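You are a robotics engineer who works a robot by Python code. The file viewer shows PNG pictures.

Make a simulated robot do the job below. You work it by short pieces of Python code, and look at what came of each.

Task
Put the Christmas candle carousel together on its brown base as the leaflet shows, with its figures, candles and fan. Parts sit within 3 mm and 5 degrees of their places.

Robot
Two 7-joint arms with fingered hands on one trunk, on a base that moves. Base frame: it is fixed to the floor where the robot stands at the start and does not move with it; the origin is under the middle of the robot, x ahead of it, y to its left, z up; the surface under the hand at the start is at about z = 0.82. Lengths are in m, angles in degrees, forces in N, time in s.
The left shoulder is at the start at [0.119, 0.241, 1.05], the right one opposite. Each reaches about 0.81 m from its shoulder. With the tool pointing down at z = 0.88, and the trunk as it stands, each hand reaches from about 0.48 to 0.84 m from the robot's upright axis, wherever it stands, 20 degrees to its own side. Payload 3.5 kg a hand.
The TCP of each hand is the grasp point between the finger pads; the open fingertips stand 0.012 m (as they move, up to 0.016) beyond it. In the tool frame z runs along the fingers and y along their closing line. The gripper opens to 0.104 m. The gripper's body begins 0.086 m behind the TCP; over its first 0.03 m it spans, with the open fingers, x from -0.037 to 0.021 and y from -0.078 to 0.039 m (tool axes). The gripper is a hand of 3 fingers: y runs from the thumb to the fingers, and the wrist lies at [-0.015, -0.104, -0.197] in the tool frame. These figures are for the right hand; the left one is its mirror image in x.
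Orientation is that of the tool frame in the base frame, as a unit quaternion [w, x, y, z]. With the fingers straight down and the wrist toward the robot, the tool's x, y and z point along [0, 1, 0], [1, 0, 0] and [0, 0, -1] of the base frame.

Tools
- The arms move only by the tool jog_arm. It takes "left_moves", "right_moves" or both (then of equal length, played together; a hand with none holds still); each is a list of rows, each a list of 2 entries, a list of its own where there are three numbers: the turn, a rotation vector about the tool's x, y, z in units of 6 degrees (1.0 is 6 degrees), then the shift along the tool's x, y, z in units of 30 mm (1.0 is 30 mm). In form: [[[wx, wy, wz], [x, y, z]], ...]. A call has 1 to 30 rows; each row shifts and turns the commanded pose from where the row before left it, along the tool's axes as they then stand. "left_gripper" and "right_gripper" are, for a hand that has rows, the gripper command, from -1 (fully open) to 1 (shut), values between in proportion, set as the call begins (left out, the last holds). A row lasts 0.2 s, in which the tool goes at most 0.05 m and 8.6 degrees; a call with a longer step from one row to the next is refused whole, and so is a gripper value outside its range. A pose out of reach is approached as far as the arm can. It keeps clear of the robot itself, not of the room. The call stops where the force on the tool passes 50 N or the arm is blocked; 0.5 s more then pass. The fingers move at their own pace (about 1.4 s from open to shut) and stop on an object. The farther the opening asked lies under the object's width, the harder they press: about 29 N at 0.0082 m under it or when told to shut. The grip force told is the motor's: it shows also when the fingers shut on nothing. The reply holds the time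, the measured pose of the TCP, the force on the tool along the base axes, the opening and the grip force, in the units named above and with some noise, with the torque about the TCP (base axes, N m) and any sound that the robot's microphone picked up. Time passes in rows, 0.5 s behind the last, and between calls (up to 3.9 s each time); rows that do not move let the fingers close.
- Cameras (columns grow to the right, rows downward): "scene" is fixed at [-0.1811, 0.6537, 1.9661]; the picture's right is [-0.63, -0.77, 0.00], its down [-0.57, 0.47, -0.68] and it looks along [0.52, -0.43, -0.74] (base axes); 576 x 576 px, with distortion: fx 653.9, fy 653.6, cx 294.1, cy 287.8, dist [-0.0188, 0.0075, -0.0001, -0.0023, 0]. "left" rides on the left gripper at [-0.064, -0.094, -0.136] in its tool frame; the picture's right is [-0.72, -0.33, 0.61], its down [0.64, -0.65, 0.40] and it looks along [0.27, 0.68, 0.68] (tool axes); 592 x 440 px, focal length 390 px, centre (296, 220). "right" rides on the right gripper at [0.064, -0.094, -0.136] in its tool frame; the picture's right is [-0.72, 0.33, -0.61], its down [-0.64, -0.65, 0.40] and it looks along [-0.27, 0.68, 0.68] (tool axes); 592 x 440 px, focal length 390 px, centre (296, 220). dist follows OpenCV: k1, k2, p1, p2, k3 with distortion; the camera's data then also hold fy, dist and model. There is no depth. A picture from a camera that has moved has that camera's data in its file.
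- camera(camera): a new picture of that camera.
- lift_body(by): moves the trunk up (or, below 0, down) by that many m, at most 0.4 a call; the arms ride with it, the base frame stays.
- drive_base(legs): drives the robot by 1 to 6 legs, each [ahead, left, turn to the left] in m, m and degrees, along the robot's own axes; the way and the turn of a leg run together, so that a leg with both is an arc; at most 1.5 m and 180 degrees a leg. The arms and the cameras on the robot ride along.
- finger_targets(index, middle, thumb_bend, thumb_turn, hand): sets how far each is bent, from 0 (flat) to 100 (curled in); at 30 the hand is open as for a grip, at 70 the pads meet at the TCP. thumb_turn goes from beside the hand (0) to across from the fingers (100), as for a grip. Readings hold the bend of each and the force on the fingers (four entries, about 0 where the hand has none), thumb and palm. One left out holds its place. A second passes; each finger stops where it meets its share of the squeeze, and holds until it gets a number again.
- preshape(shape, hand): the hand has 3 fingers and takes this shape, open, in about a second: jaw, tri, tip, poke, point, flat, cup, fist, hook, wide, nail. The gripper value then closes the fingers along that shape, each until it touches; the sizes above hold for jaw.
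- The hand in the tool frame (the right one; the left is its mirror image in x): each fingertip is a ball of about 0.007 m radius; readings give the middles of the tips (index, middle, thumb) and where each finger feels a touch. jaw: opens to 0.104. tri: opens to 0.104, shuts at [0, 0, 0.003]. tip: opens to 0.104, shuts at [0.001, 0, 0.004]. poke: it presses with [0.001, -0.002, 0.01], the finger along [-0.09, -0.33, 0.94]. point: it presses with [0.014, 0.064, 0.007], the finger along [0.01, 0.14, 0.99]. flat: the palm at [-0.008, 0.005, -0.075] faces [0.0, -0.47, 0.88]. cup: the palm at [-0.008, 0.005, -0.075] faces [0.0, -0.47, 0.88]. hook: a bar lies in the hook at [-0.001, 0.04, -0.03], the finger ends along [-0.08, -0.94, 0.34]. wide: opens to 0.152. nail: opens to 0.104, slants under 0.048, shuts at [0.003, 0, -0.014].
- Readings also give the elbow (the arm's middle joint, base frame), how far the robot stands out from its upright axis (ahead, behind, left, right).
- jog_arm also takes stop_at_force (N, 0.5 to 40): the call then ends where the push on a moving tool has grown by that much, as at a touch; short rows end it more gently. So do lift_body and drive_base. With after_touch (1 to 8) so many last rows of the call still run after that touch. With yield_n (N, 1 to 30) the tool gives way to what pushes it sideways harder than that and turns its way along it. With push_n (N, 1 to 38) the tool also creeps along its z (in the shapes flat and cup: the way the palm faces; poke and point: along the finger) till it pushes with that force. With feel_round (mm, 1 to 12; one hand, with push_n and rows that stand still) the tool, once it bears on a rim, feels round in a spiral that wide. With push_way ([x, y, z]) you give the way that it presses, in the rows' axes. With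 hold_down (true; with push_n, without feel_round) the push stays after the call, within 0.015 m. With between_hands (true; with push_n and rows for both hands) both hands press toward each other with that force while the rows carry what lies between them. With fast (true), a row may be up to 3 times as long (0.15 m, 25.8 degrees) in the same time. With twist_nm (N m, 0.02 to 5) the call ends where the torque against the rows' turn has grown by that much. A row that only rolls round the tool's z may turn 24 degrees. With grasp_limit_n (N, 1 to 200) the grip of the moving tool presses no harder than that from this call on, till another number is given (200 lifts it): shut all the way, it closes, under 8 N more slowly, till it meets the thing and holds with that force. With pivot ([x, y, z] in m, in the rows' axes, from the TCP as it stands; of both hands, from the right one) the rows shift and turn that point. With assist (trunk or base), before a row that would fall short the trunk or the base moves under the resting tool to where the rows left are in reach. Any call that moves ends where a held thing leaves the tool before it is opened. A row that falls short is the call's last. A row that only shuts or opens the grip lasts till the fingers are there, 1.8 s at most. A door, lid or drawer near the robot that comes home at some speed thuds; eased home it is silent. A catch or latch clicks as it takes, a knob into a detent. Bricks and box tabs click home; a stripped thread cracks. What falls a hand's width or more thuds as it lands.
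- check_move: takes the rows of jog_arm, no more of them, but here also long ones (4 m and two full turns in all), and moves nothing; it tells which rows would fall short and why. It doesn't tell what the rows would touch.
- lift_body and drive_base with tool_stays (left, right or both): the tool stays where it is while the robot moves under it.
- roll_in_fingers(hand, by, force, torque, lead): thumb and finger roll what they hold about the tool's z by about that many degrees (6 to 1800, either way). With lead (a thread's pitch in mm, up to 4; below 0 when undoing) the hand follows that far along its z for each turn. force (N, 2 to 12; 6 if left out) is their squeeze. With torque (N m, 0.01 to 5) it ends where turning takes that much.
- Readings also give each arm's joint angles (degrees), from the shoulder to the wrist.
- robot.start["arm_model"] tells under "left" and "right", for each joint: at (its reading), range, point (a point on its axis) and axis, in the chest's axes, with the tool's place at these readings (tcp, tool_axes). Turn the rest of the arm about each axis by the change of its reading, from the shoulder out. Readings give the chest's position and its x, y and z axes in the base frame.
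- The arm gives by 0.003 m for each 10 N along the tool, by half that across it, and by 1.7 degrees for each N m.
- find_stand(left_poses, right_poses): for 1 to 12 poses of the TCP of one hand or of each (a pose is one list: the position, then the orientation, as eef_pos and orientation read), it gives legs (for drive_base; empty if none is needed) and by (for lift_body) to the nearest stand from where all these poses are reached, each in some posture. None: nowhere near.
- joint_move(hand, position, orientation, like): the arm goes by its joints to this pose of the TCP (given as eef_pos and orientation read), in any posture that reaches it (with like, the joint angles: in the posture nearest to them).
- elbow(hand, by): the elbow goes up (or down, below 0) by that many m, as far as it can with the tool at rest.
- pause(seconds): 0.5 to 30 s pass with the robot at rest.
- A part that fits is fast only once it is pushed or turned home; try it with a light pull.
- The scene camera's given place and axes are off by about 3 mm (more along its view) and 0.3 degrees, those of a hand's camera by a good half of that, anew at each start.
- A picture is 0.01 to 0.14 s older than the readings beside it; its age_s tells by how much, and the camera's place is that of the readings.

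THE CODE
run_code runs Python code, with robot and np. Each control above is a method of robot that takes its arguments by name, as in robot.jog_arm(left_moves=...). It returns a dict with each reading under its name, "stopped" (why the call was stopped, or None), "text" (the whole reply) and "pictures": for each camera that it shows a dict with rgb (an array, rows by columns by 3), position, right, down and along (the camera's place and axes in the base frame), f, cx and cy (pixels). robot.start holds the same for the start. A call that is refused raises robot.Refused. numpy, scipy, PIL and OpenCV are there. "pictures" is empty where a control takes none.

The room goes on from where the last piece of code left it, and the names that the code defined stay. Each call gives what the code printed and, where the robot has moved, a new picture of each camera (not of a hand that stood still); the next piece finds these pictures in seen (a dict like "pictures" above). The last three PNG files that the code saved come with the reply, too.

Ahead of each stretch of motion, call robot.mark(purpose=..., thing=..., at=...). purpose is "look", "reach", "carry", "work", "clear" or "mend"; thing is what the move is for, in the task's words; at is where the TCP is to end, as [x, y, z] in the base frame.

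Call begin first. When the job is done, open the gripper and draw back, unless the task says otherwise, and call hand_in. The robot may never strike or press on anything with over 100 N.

Request:
begin()

```text
The code runs in /workdir/runs/start0.
clock: 0.0
left_eef_pos: [0.4558, 0.1226, 1.1578]
left_orientation: [0.001, 0.707, 0.707, 0.0]
left_ft_force: [-0.2, 0.4, 0.3]
left_moment: [-0.02, 0.04, 0.03]
left_gripper_width: 0.1036
left_finger_force: 0.1
left_shape: jaw
left_bend: [30.0, 30.0, 30.0, 97.0]
left_finger forces: [0.0, 0.0, 0.0, 0.0, 0.0, 0.0]
left_fingertips: [[-0.0065, 0.0582, 0.002], [0.0108, 0.0586, 0.0039], [0.0006, -0.0599, 0.0027]]
left_joint angles: [137.0, 30.7, -62.2, 105.7, 91.5, -115.2, 74.0]
left_elbow: [0.3458, 0.3733, 1.2032]
right_eef_pos: [0.4752, -0.3078, 1.0517]
right_orientation: [0.0, 0.707, 0.707, 0.001]
right_ft_force: [0.7, 1.0, 0.5]
right_moment: [0.01, -0.04, 0.02]
right_gripper_width: 0.1037
right_finger_force: 0.0
right_shape: jaw
right_bend: [30.0, 30.0, 30.0, 97.0]
right_finger forces: [0.0, 0.1, 0.0, 0.0, 0.1, 0.0]
right_fingertips: [[0.0072, 0.0578, 0.0037], [-0.0105, 0.059, 0.0047], [0.0006, -0.0589, 0.0021]]
right_joint angles: [94.9, 59.4, -29.5, 122.2, 78.4, -115.2, 47.8]
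right_elbow: [0.2872, -0.4913, 1.0415]
trunk travel left (down, up): [-0.15, 0.604]
robot x, y, heading: [0.0019, 0.0009, 0.2]
stands out: [0.552, 0.24, 0.443, 0.57]
chest position: [0.1008, -0.0002, 1.0555]
chest axes: [[0.9606, 0.0, -0.2779], [0.0, 1.0, 0.0], [0.2779, 0.0, 0.9606]]
at 0 s; pictures: scene, right, left
```

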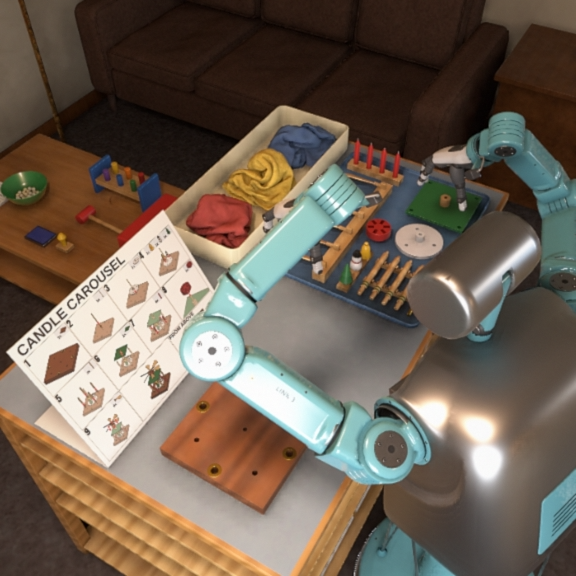

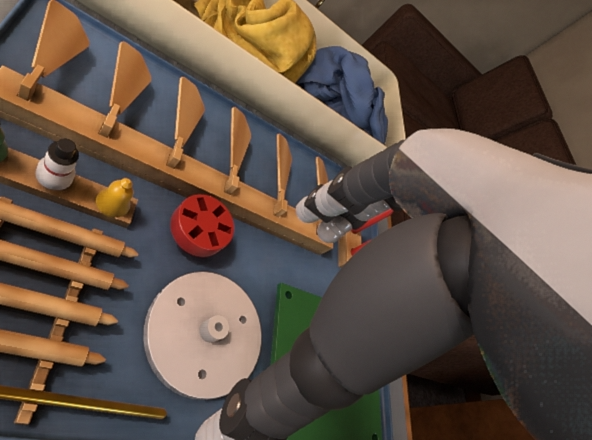

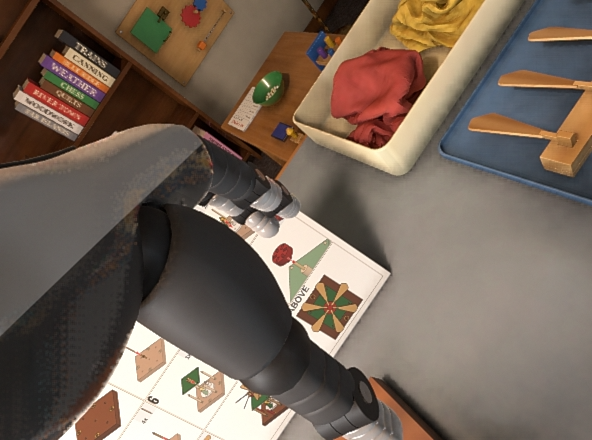

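```python
import numpy as np, cv2
from PIL import Image
print(robot.start.keys())
for k,p in robot.start['pictures'].items():
    print(k,{a:b for a,b in p.items() if a!='rgb'})
    Image.fromarray(p['rgb']).save(f'start_{k}.png')
print(robot.start['arm_model'])
def crop(p,box,scale,name):
    rgb=p['rgb'] if isinstance(p,dict) else p
    im=Image.fromarray(rgb).crop(box)
    im=im.resize((int(im.width*scale),int(im.height*scale)),Image.LANCZOS)
    im.save(name)
P0=robot.start['pictures']
crop(P0['scene'],(0,200,230,480),4.5,'a.png')
crop(P0['scene'],(280,120,510,340),5,'b.png')
crop(P0['left'],(50,190,400,440),3.5,'c.png')
```

```text
dict_keys(['stopped', 'text', 'clock', 'left_eef_pos', 'left_orientation', 'left_ft_force', 'left_moment', 'left_gripper_width', 'left_finger_force', 'left_shape', 'left_bend', 'left_finger forces', 'left_fingertips', 'left_joint angles', 'left_elbow', 'right_eef_pos', 'right_orientation', 'right_ft_force', 'right_moment', 'right_gripper_width', 'right_finger_force', 'right_shape', 'right_bend', 'right_finger forces', 'right_fingertips', 'right_joint angles', 'right_elbow', 'trunk travel left (down, up)', 'robot x, y, heading', 'stands out', 'chest position', 'chest axes', 'pictures', 'arm_model'])
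scene {'position': array([-0.1811,  0.6537,  1.9661]), 'right': array([-0.6342, -0.7732,  0.    ]), 'down': array([-0.5705,  0.4679, -0.675 ]), 'along': array([ 0.5219, -0.428 , -0.7379]), 'f': 653.9, 'cx': 294.1, 'cy': 287.8, 'fy': 653.6, 'dist': array([-0.0188,  0.0075, -0.0001, -0.0023,  0.    ]), 'model': 'radial', 'age_s': 0.035}
right {'position': array([ 0.3826, -0.2442,  1.1876]), 'right': array([ 0.3287, -0.7187,  0.6127]), 'down': array([-0.6517, -0.6421, -0.4036]), 'along': array([ 0.6835, -0.2666, -0.6794]), 'f': 390.1, 'cx': 296.0, 'cy': 220.0, 'age_s': 0.037}
left {'position': array([0.3623, 0.0598, 1.2939]), 'right': array([-0.3255, -0.719 , -0.614 ]), 'down': array([-0.6545,  0.64  , -0.4026]), 'along': array([ 0.6825,  0.2708, -0.6789]), 'f': 390.1, 'cx': 296.0, 'cy': 220.0, 'age_s': 0.028}
{'left': {'at': [137.02, 30.71, -62.21, 105.66, 91.53, -115.17, 74.01], 'range': [[-66.0, 170.0], [-23.0, 147.0], [-147.0, 147.0], [2.0, 144.0], [-164.0, 164.0], [-115.0, 115.0], [-172.0, 172.0]], 'point': [[0.02, 0.1735, 0.0], [0.02, 0.2405, 0.0], [0.073, 0.2867, 0.0569], [0.1958, 0.3727, 0.2083], [0.1948, 0.3034, 0.2713], [0.1589, 0.1386, 0.3573], [0.2028, 0.1387, 0.3243]], 'axis': [[0.0, -1.0, 0.0], [-0.7316, 0.0, 0.6817], [-0.5861, -0.5106, -0.629], [0.8095, -0.4009, -0.4289], [0.1901, 0.8702, -0.4545], [-0.5769, -0.2756, -0.7689], [-0.7998, -0.0004, 0.6002]], 'slides': [False, False, False, False, False, False, False], 'tcp': [0.3139, 0.1236, 0.1968], 'tool_axes': [[-0.0005, 1.0, 0.0001], [0.9607, 0.0004, 0.2776], [0.2776, 0.0002, -0.9607]]}, 'right': {'at': [94.89, 59.4, -29.5, 122.17, 78.44, -115.16, 47.77], 'range': [[-66.0, 170.0], [-23.0, 147.0], [-147.0, 147.0], [2.0, 144.0], [-164.0, 164.0], [-115.0, 115.0], [-172.0, 172.0]], 'point': [[0.02, -0.1735, 0.0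], [0.02, -0.2405, 0.0], [0.0659, -0.3184, 0.0039], [0.183, -0.4929, 0.039], [0.2028, -0.4503, 0.12], [0.2075, -0.3233, 0.2603], [0.2515, -0.3233, 0.2273]], 'axis': [[0.0, -1.0, 0.0], [0.0853, 0.0, -0.9964], [0.5072, -0.8608, 0.0434], [-0.7884, -0.443, 0.4268], [0.0246, 0.6705, 0.7415], [0.4443, -0.6718, 0.5928], [0.8001, -0.0002, -0.5999]], 'slides': [False, False, False, False, False, False, False], 'tcp': [0.3626, -0.3083, 0.0999], 'tool_axes': [[-0.0001, 1.0, -0.0004], [0.9606, 0.0002, 0.2779], [0.2779, -0.0004, -0.9606]]}}
at 0 s; pictures: a.png, b.png, c.png
```

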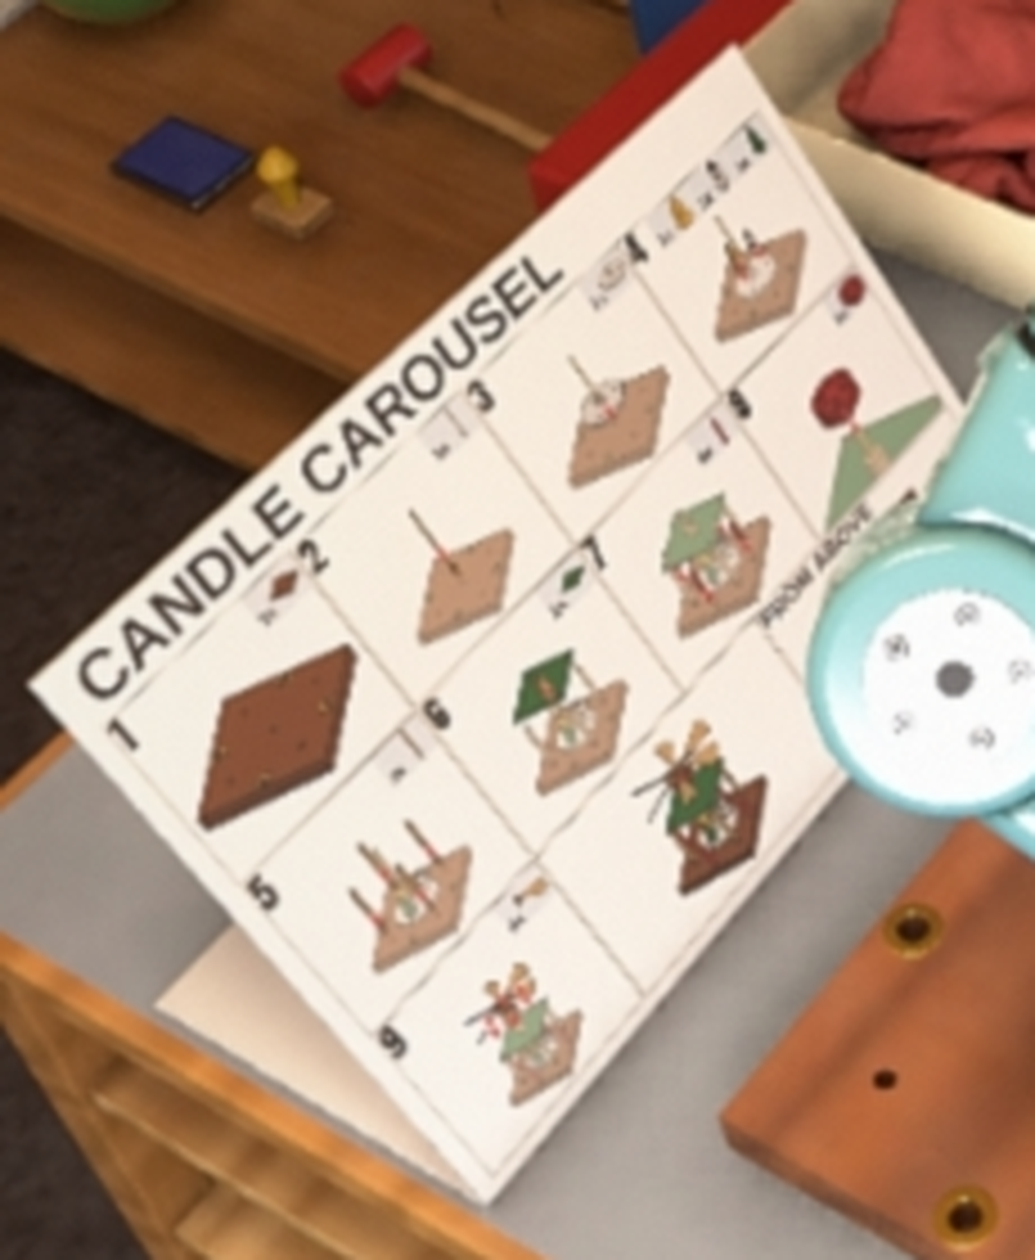

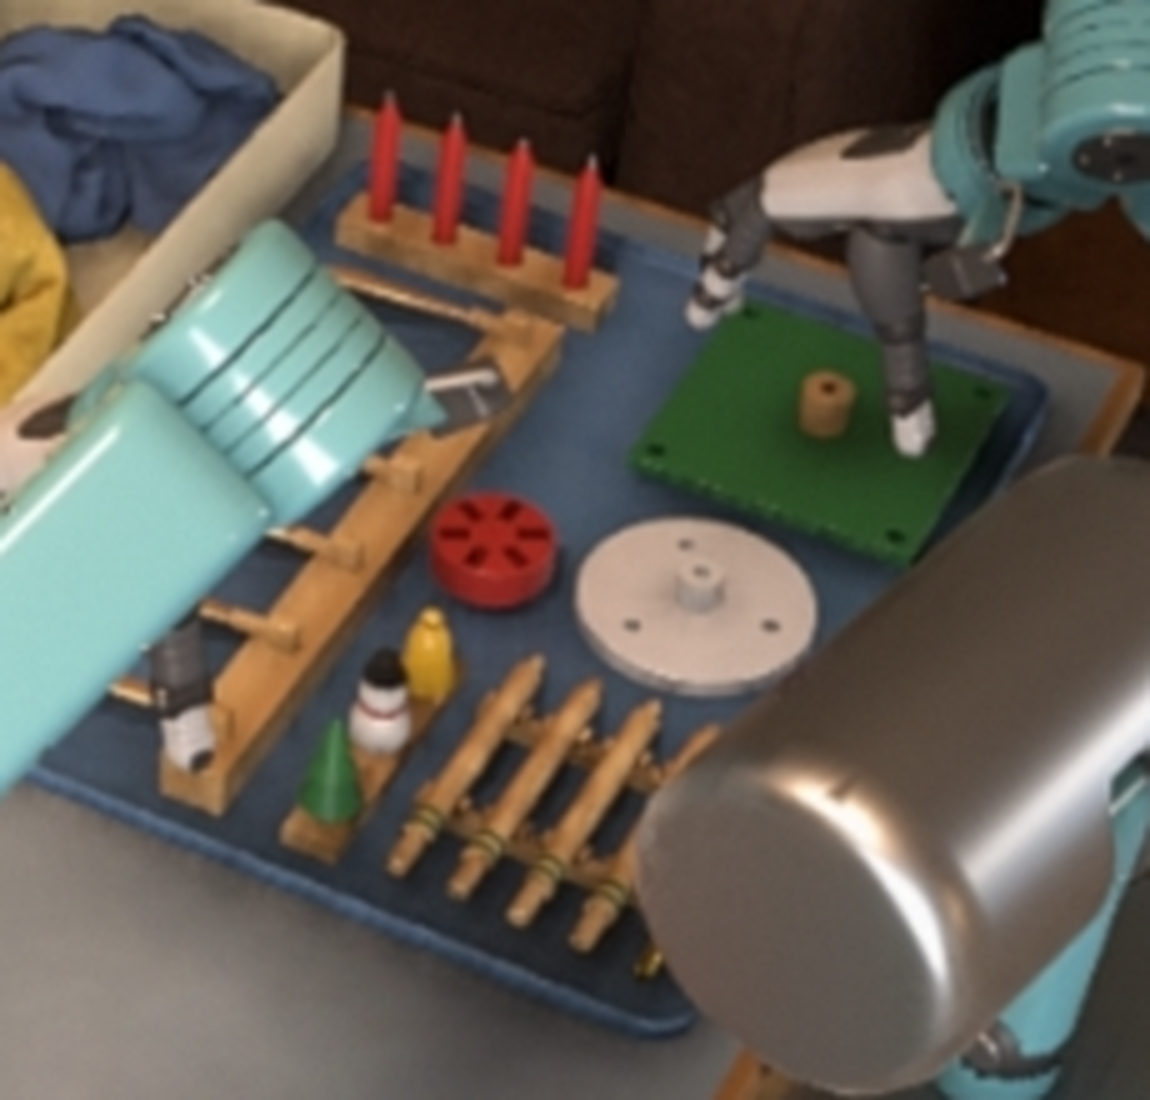

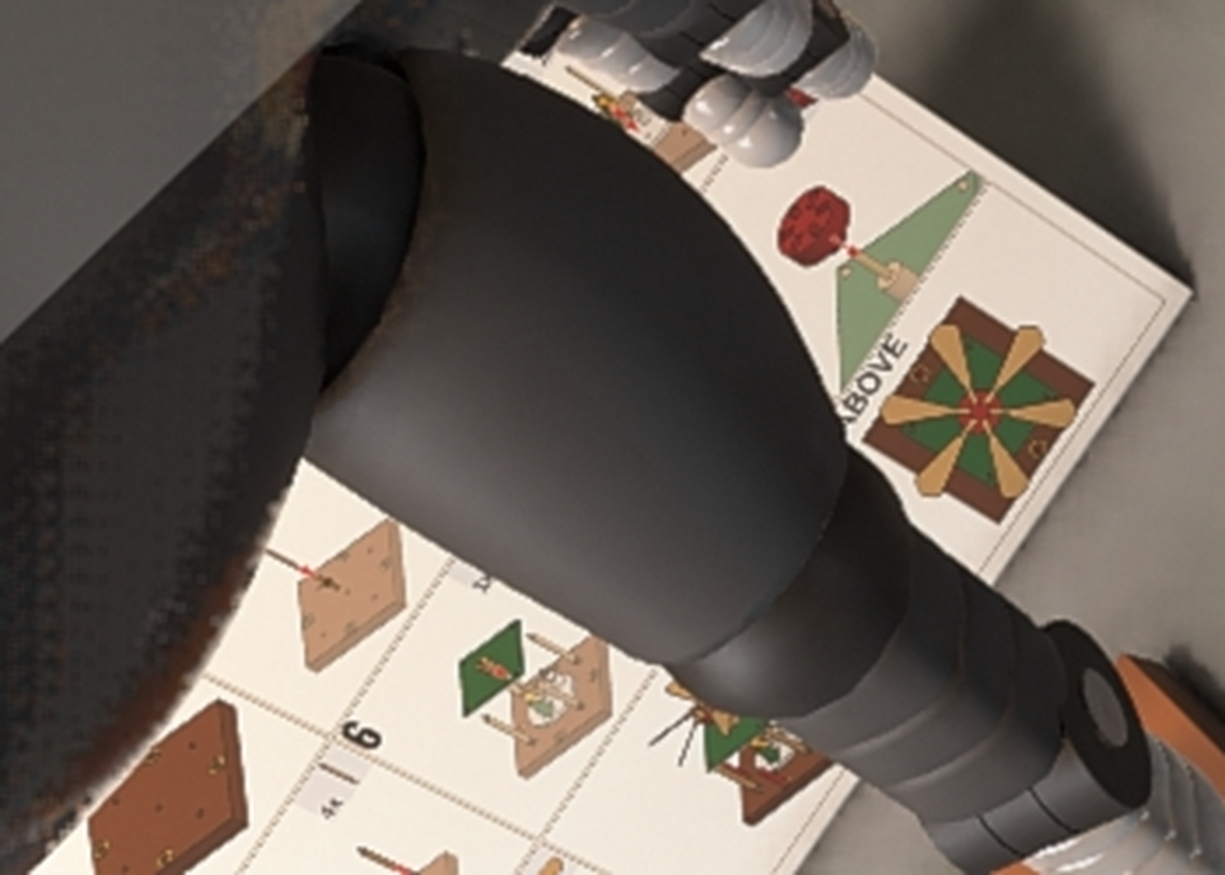

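```python
lib = r'''
import numpy as np, cv2
from PIL import Image, ImageDraw
from scipy.spatial.transform import Rotation as Rot
from scipy.optimize import least_squares
np.set_printoptions(precision=4,suppress=True,linewidth=160)
def camR(p): return np.array([p['right'],p['down'],p['along']],float)
def Kof(p): return np.array([[p['f'],0,p['cx']],[0,p.get('fy',p['f']),p['cy']],[0,0,1.]])
def proj(p,X):
    X=np.atleast_2d(np.array(X,float)); c=(X-p['position'])@camR(p).T
    x=c[:,0]/c[:,2]; y=c[:,1]/c[:,2]
    if 'dist' in p and p['dist'] is not None:
        k1,k2,p1,p2,k3=p['dist']; r2=x*x+y*y; s=1+k1*r2+k2*r2**2+k3*r2**3
        x,y=x*s+2*p1*x*y+p2*(r2+2*x*x), y*s+p1*(r2+2*y*y)+2*p2*x*y
    return np.stack([p['f']*x+p['cx'],p.get('fy',p['f'])*y+p['cy']],1)
def ray(p,uv):
    uv=np.atleast_2d(np.array(uv,float))
    d=p.get('dist',None)
    n=cv2.undistortPoints(uv.reshape(-1,1,2),Kof(p),None if d is None else np.array(d,float)).reshape(-1,2)
    v=np.c_[n,np.ones(len(n))]@camR(p)
    return v/np.linalg.norm(v,axis=1,keepdims=True)
def onz(p,uv,z):
    v=ray(p,uv); t=(z-p['position'][2])/v[:,2]
    return np.squeeze(p['position']+v*t[:,None])
def tri(obs):
    A=np.zeros((3,3));b=np.zeros(3)
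    for p,uv in obs:
        v=ray(p,uv)[0]; M=np.eye(3)-np.outer(v,v); A+=M;b+=M@p['position']
    X=np.linalg.solve(A,b)
    return X,[np.round(proj(p,X)[0]-np.array(uv),1) for p,uv in obs]
def crop(p,box,scale,name,grid=0,pts=None,gamma=1.0,lines=None):
    rgb=p['rgb'] if isinstance(p,dict) else p
    rgb=np.clip(255*(np.clip(rgb,0,255)/255.)**gamma,0,255).astype(np.uint8)
    im=Image.fromarray(rgb).crop(box)
    im=im.resize((int(im.width*scale),int(im.height*scale)),Image.BICUBIC)
    d=ImageDraw.Draw(im)
    T=lambda u,v:((u+.5-box[0])*scale,(v+.5-box[1])*scale)
    if grid:
        for u in range(-(-box[0]//grid)*grid,box[2],grid):
            x=T(u,0)[0]; d.line([x,0,x,10],fill=(255,255,0)); d.text((x+2,10),str(u),fill=(255,255,0))
            for v in range(-(-box[1]//grid)*grid,box[3],grid):
                x,y=T(u,v); d.ellipse([x-1,y-1,x+1,y+1],fill=(0,255,255))
        for v in range(-(-box[1]//grid)*grid,box[3],grid):
            y=T(0,v)[1]; d.line([0,y,10,y],fill=(255,255,0)); d.text((12,y-5),str(v),fill=(255,255,0))
    if pts is not None:
        for u,v in np.atleast_2d(pts):
            x,y=T(u,v); d.line([x-5,y,x+5,y],fill=(0,255,0)); d.line([x,y-5,x,y+5],fill=(0,255,0))
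    if lines is not None:
        for L in lines:
            d.line([T(u,v) for u,v in L],fill=(0,255,0))
    if name: im.save(name)
    return im
def ortho(p,xr,yr,z,res,name=None,grid=0.02,gamma=1.0):
    # picture up = +x, picture left = +y
    xs=np.arange(xr[1],xr[0],-res); ys=np.arange(yr[1],yr[0],-res)
    YY,XX=np.meshgrid(ys,xs)
    uv=proj(p,np.c_[XX.ravel(),YY.ravel(),np.full(XX.size,z)]).reshape(*XX.shape,2).astype(np.float32)
    rgb=np.clip(255*(np.clip(p['rgb'],0,255)/255.)**gamma,0,255).astype(np.uint8)
    im=Image.fromarray(cv2.remap(rgb,uv[...,0],uv[...,1],cv2.INTER_CUBIC))
    d=ImageDraw.Draw(im)
    if grid:
        gx=np.arange(np.ceil(xr[0]/grid)*grid,xr[1],grid); gy=np.arange(np.ceil(yr[0]/grid)*grid,yr[1],grid)
        for x in gx:
            r=(xr[1]-x)/res; d.text((2,r-5),'%.3f'%x,fill=(255,255,0))
            for y in gy:
                c=(yr[1]-y)/res; d.ellipse([c-1,r-1,c+1,r+1],fill=(0,255,255))
        for y in gy:
            c=(yr[1]-y)/res; d.text((c-12,2),'%.3f'%y,fill=(255,255,0))
    if name: im.save(name)
    return im
def q2R(q): return Rot.from_quat([q[1],q[2],q[3],q[0]]).as_matrix()
def R2q(R):
    q=Rot.from_matrix(R).as_quat(); return [float(q[3]),float(q[0]),float(q[1]),float(q[2])]
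'''
open('lib.py','w').write(lib); exec(lib)
r=robot.camera(camera='scene'); print(r.keys()); print(r['text'])
def shot(cam,n=6):
    acc=[];ps=[]
    for i in range(n):
        r=robot.camera(camera=cam); p=r['pictures'][cam]; acc.append(p['rgb'].astype(float)); ps.append(p)
    q=dict(ps[-1]); q['rgb']=np.mean(acc,0)
    for k in ['position','right','down','along']: q[k]=np.mean([p[k] for p in ps],0)
    q['sd']=np.std([p['position'] for p in ps],0)
    q['clock']=r.get('clock')
    return q
S0=shot('scene',10); R0=shot('right',6); L0=shot('left',6)
print(R0['sd'],R0['clock'],R0['position'])
src=np.float32([[5.5,351.5],[162.5,209],[232,315],[107.5,467]])
crop(S0,(0,0,576,576),2,'a.png',grid=50)
crop(R0,(0,0,592,440),2.4,'b.png',grid=50)
ortho(S0,(0.2,0.95),(-0.6,0.65),0.82,0.001,'c.png',grid=0.05)
```

```text
dict_keys(['stopped', 'text', 'taken', 'pictures'])
taken
[0. 0. 0.] None [ 0.3826 -0.2442  1.1876]
at 0 s; pictures: a.png, b.png, c.png
```

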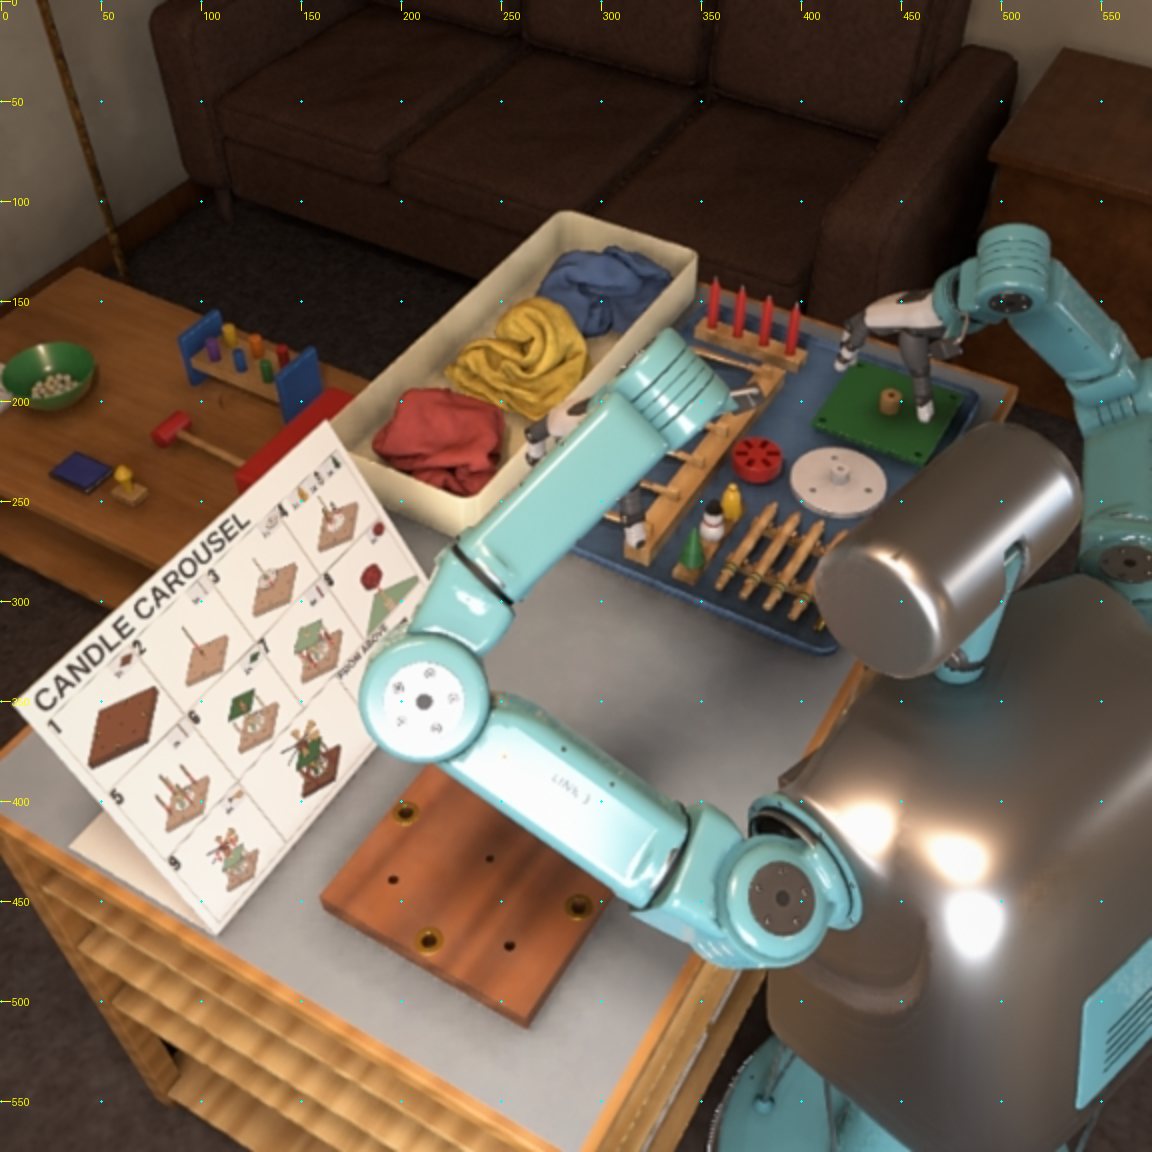

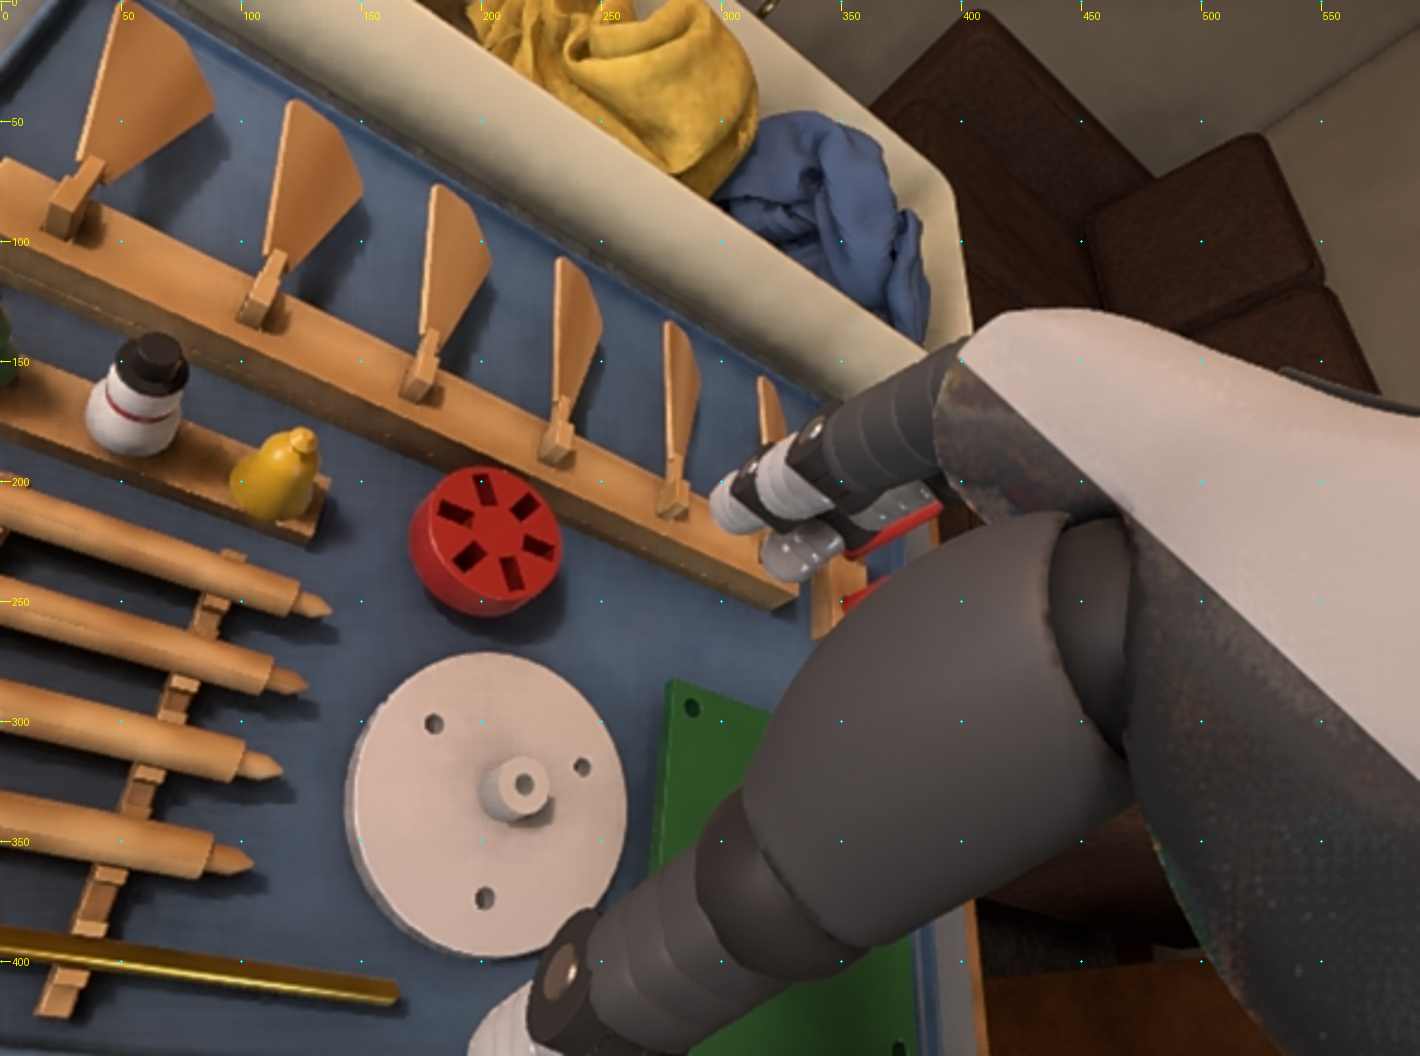

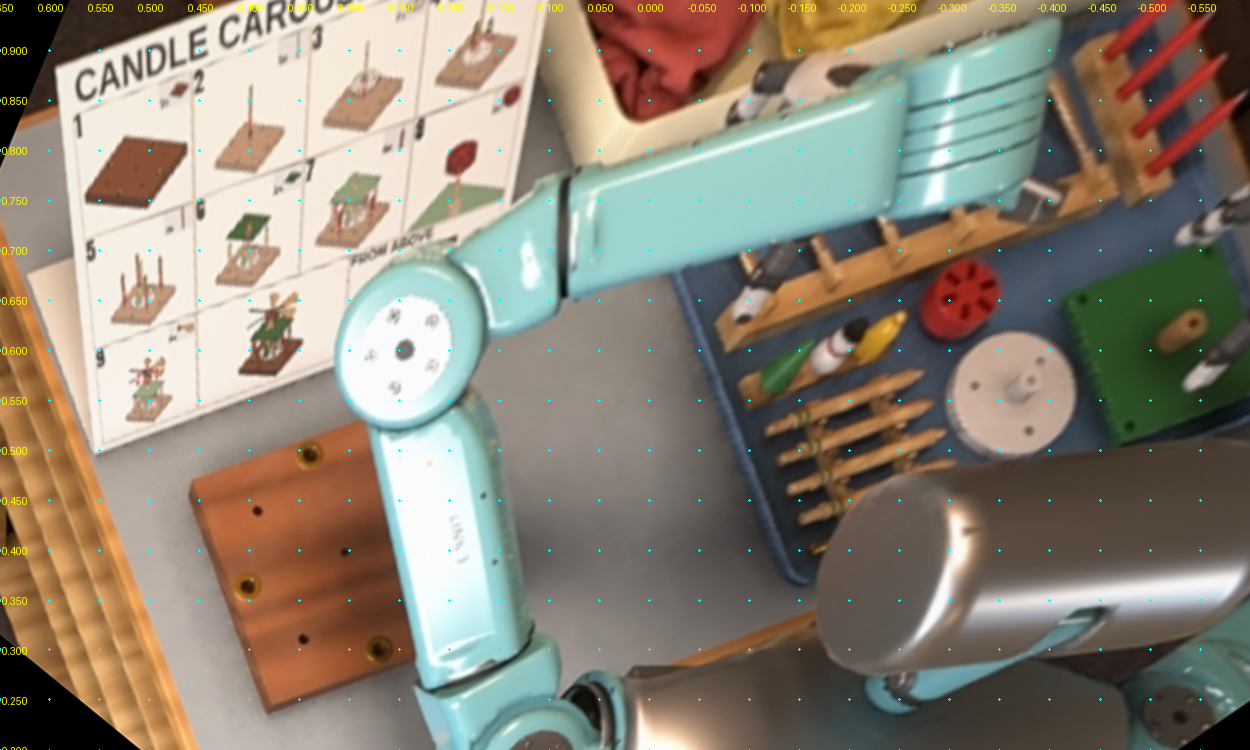

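```python
print(np.std([robot.camera(camera='scene')['pictures']['scene']['rgb'].astype(float) for i in range(3)],0).mean())
# leaflet corners in scene
TL,TR,BL=(5.5,351.5),(163.5,208.5),(108,467)
B1=onz(S0,BL,0.82); print('BL',B1)
crop(L0,(0,0,592,440),2.4,'b.png',grid=50)
BRl=(390,273); B2=onz(L0,BRl,0.82); print('BR',B2, proj(S0,B2))
BRs=proj(S0,B2)[0]
H=cv2.getPerspectiveTransform(np.float32([[0,0],[1500,0],[1500,1150],[0,1150]]),np.float32([TL,TR,BRs,BL]))
im=cv2.warpPerspective(S0['rgb'].astype(np.float32),H,(1500,1150),flags=cv2.INTER_LANCZOS4|cv2.WARP_INVERSE_MAP)
im=im+1.0*(im-cv2.GaussianBlur(im,(0,0),7))
Image.fromarray(np.clip(im,0,255).astype(np.uint8)).save('a.png')
ortho(R0,(0.33,0.85),(-0.55,-0.03),0.835,0.0004,'c.png',grid=0.02)
```

```text
0.5371213706924655
BL [0.4964 0.5551 0.82  ]
BR [0.6392 0.159  0.82  ] [[233.4436 320.4256]]
at 0 s; pictures: b.png, a.png, c.png
```

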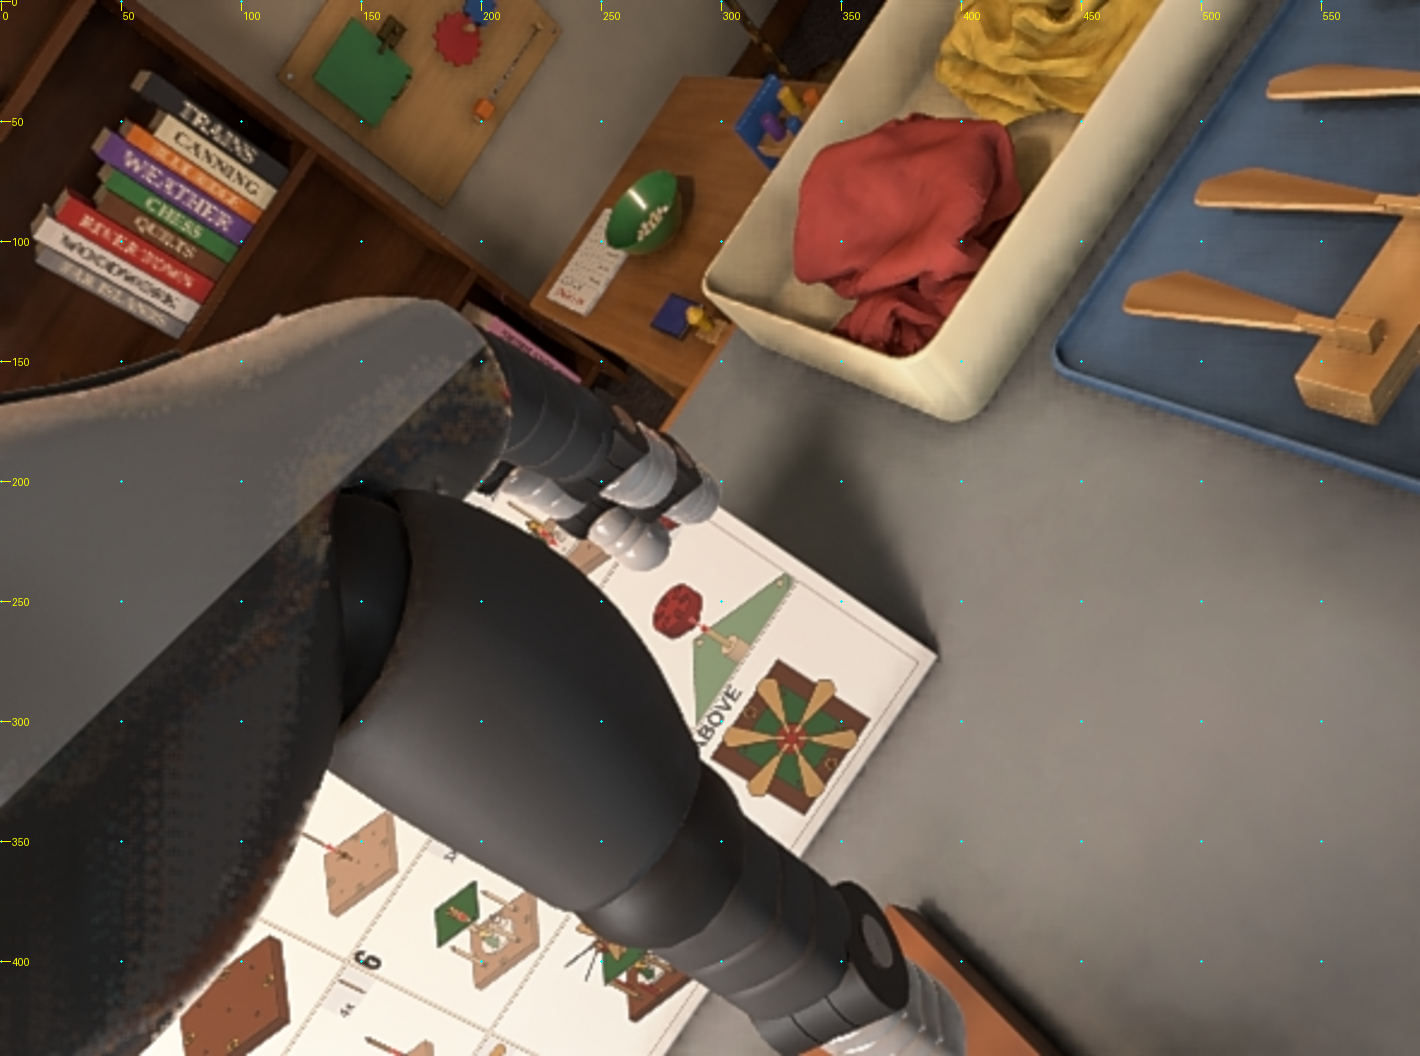

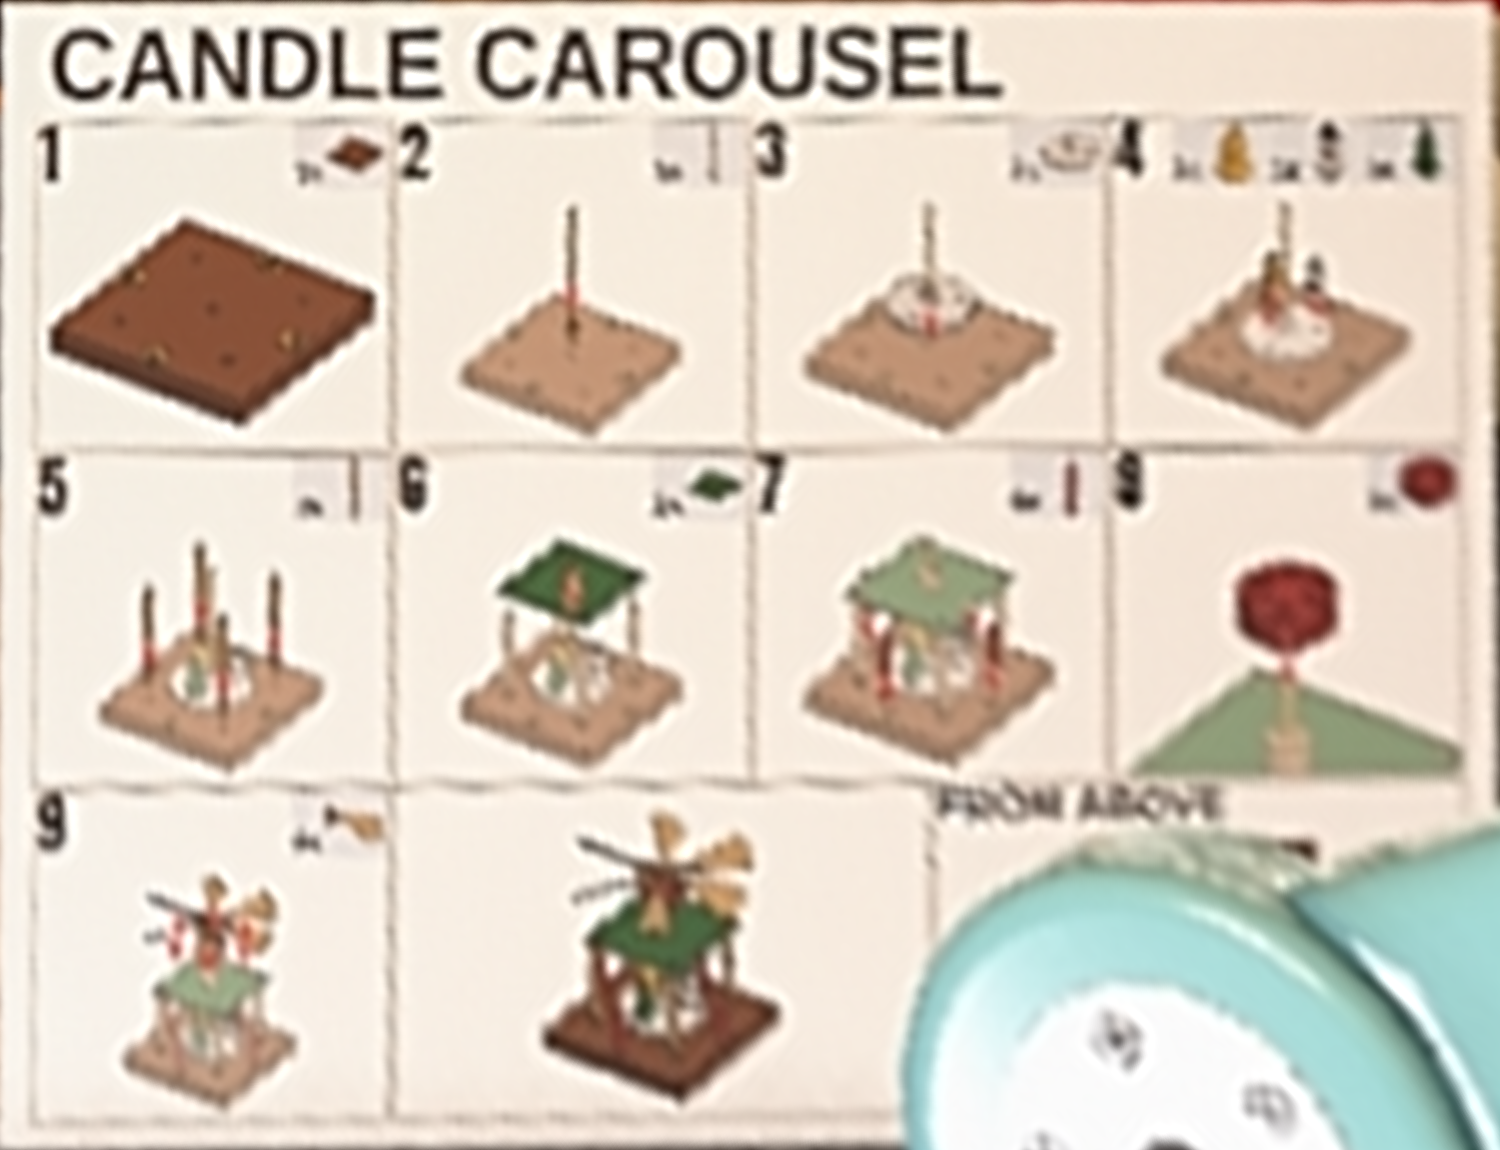

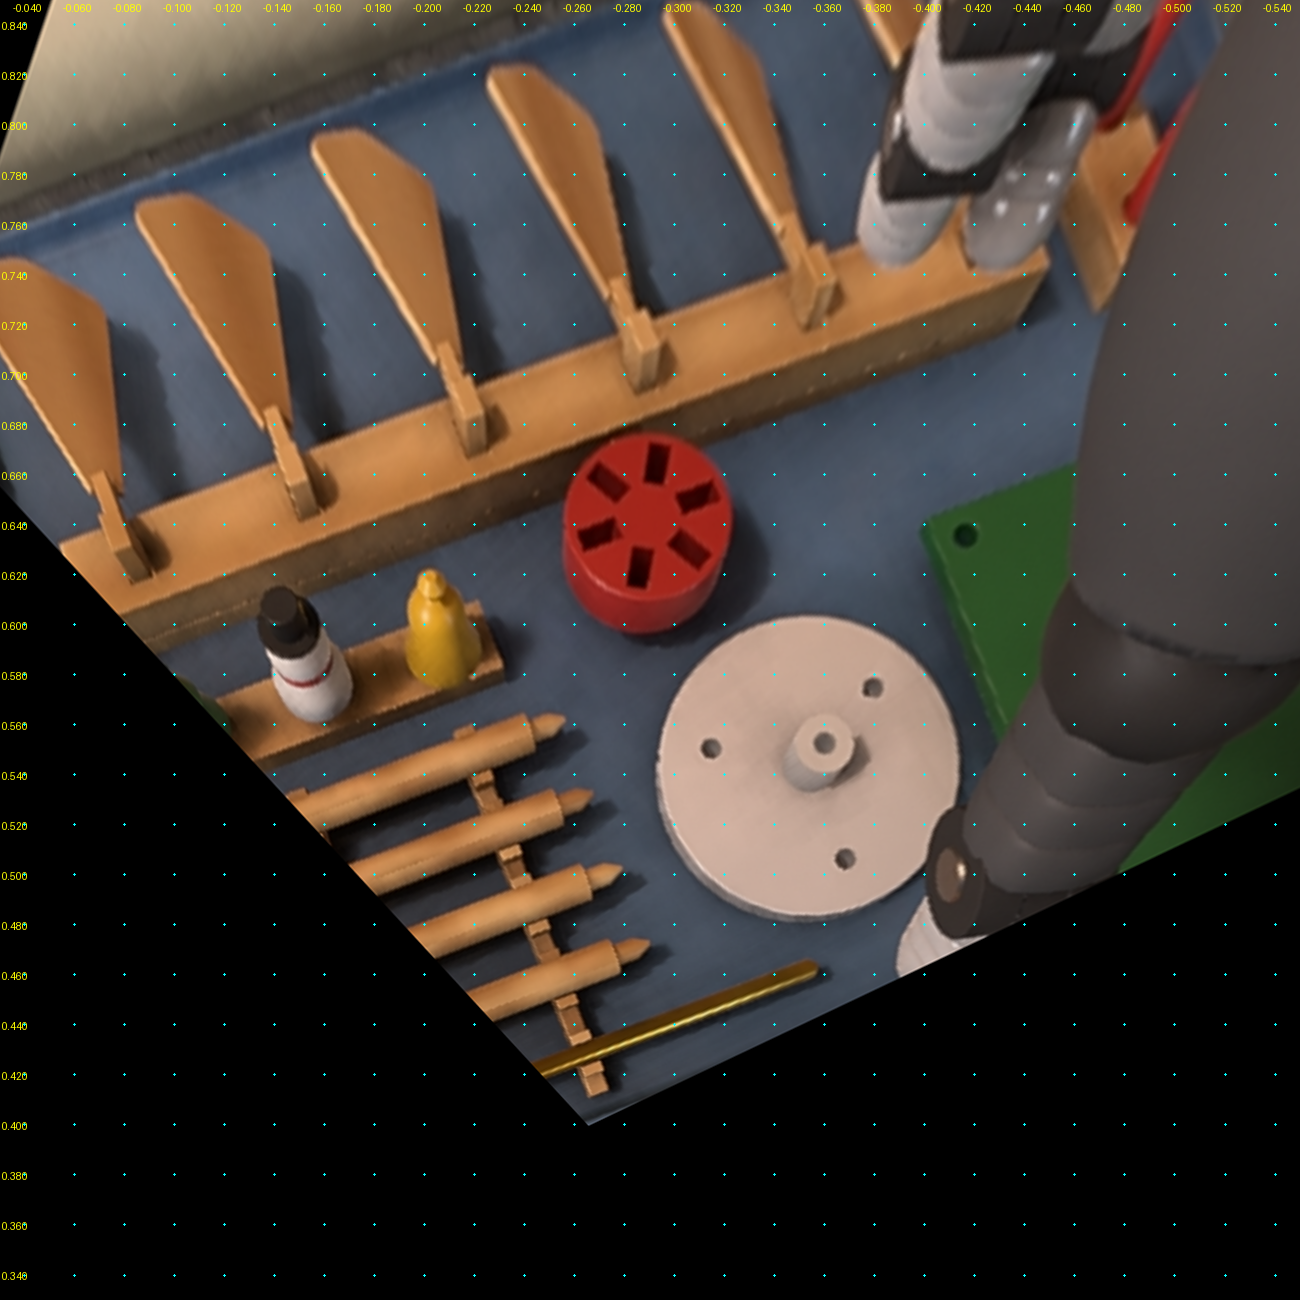

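```python
crop(S0,(340,130,490,270),9,'a.png',grid=10)
crop(S0,(300,220,430,335),10,'b.png',grid=10,gamma=0.8)
crop(S0,(150,375,315,520),8,'c.png',grid=10)
```

```text
at 0 s; pictures: a.png, b.png, c.png
```

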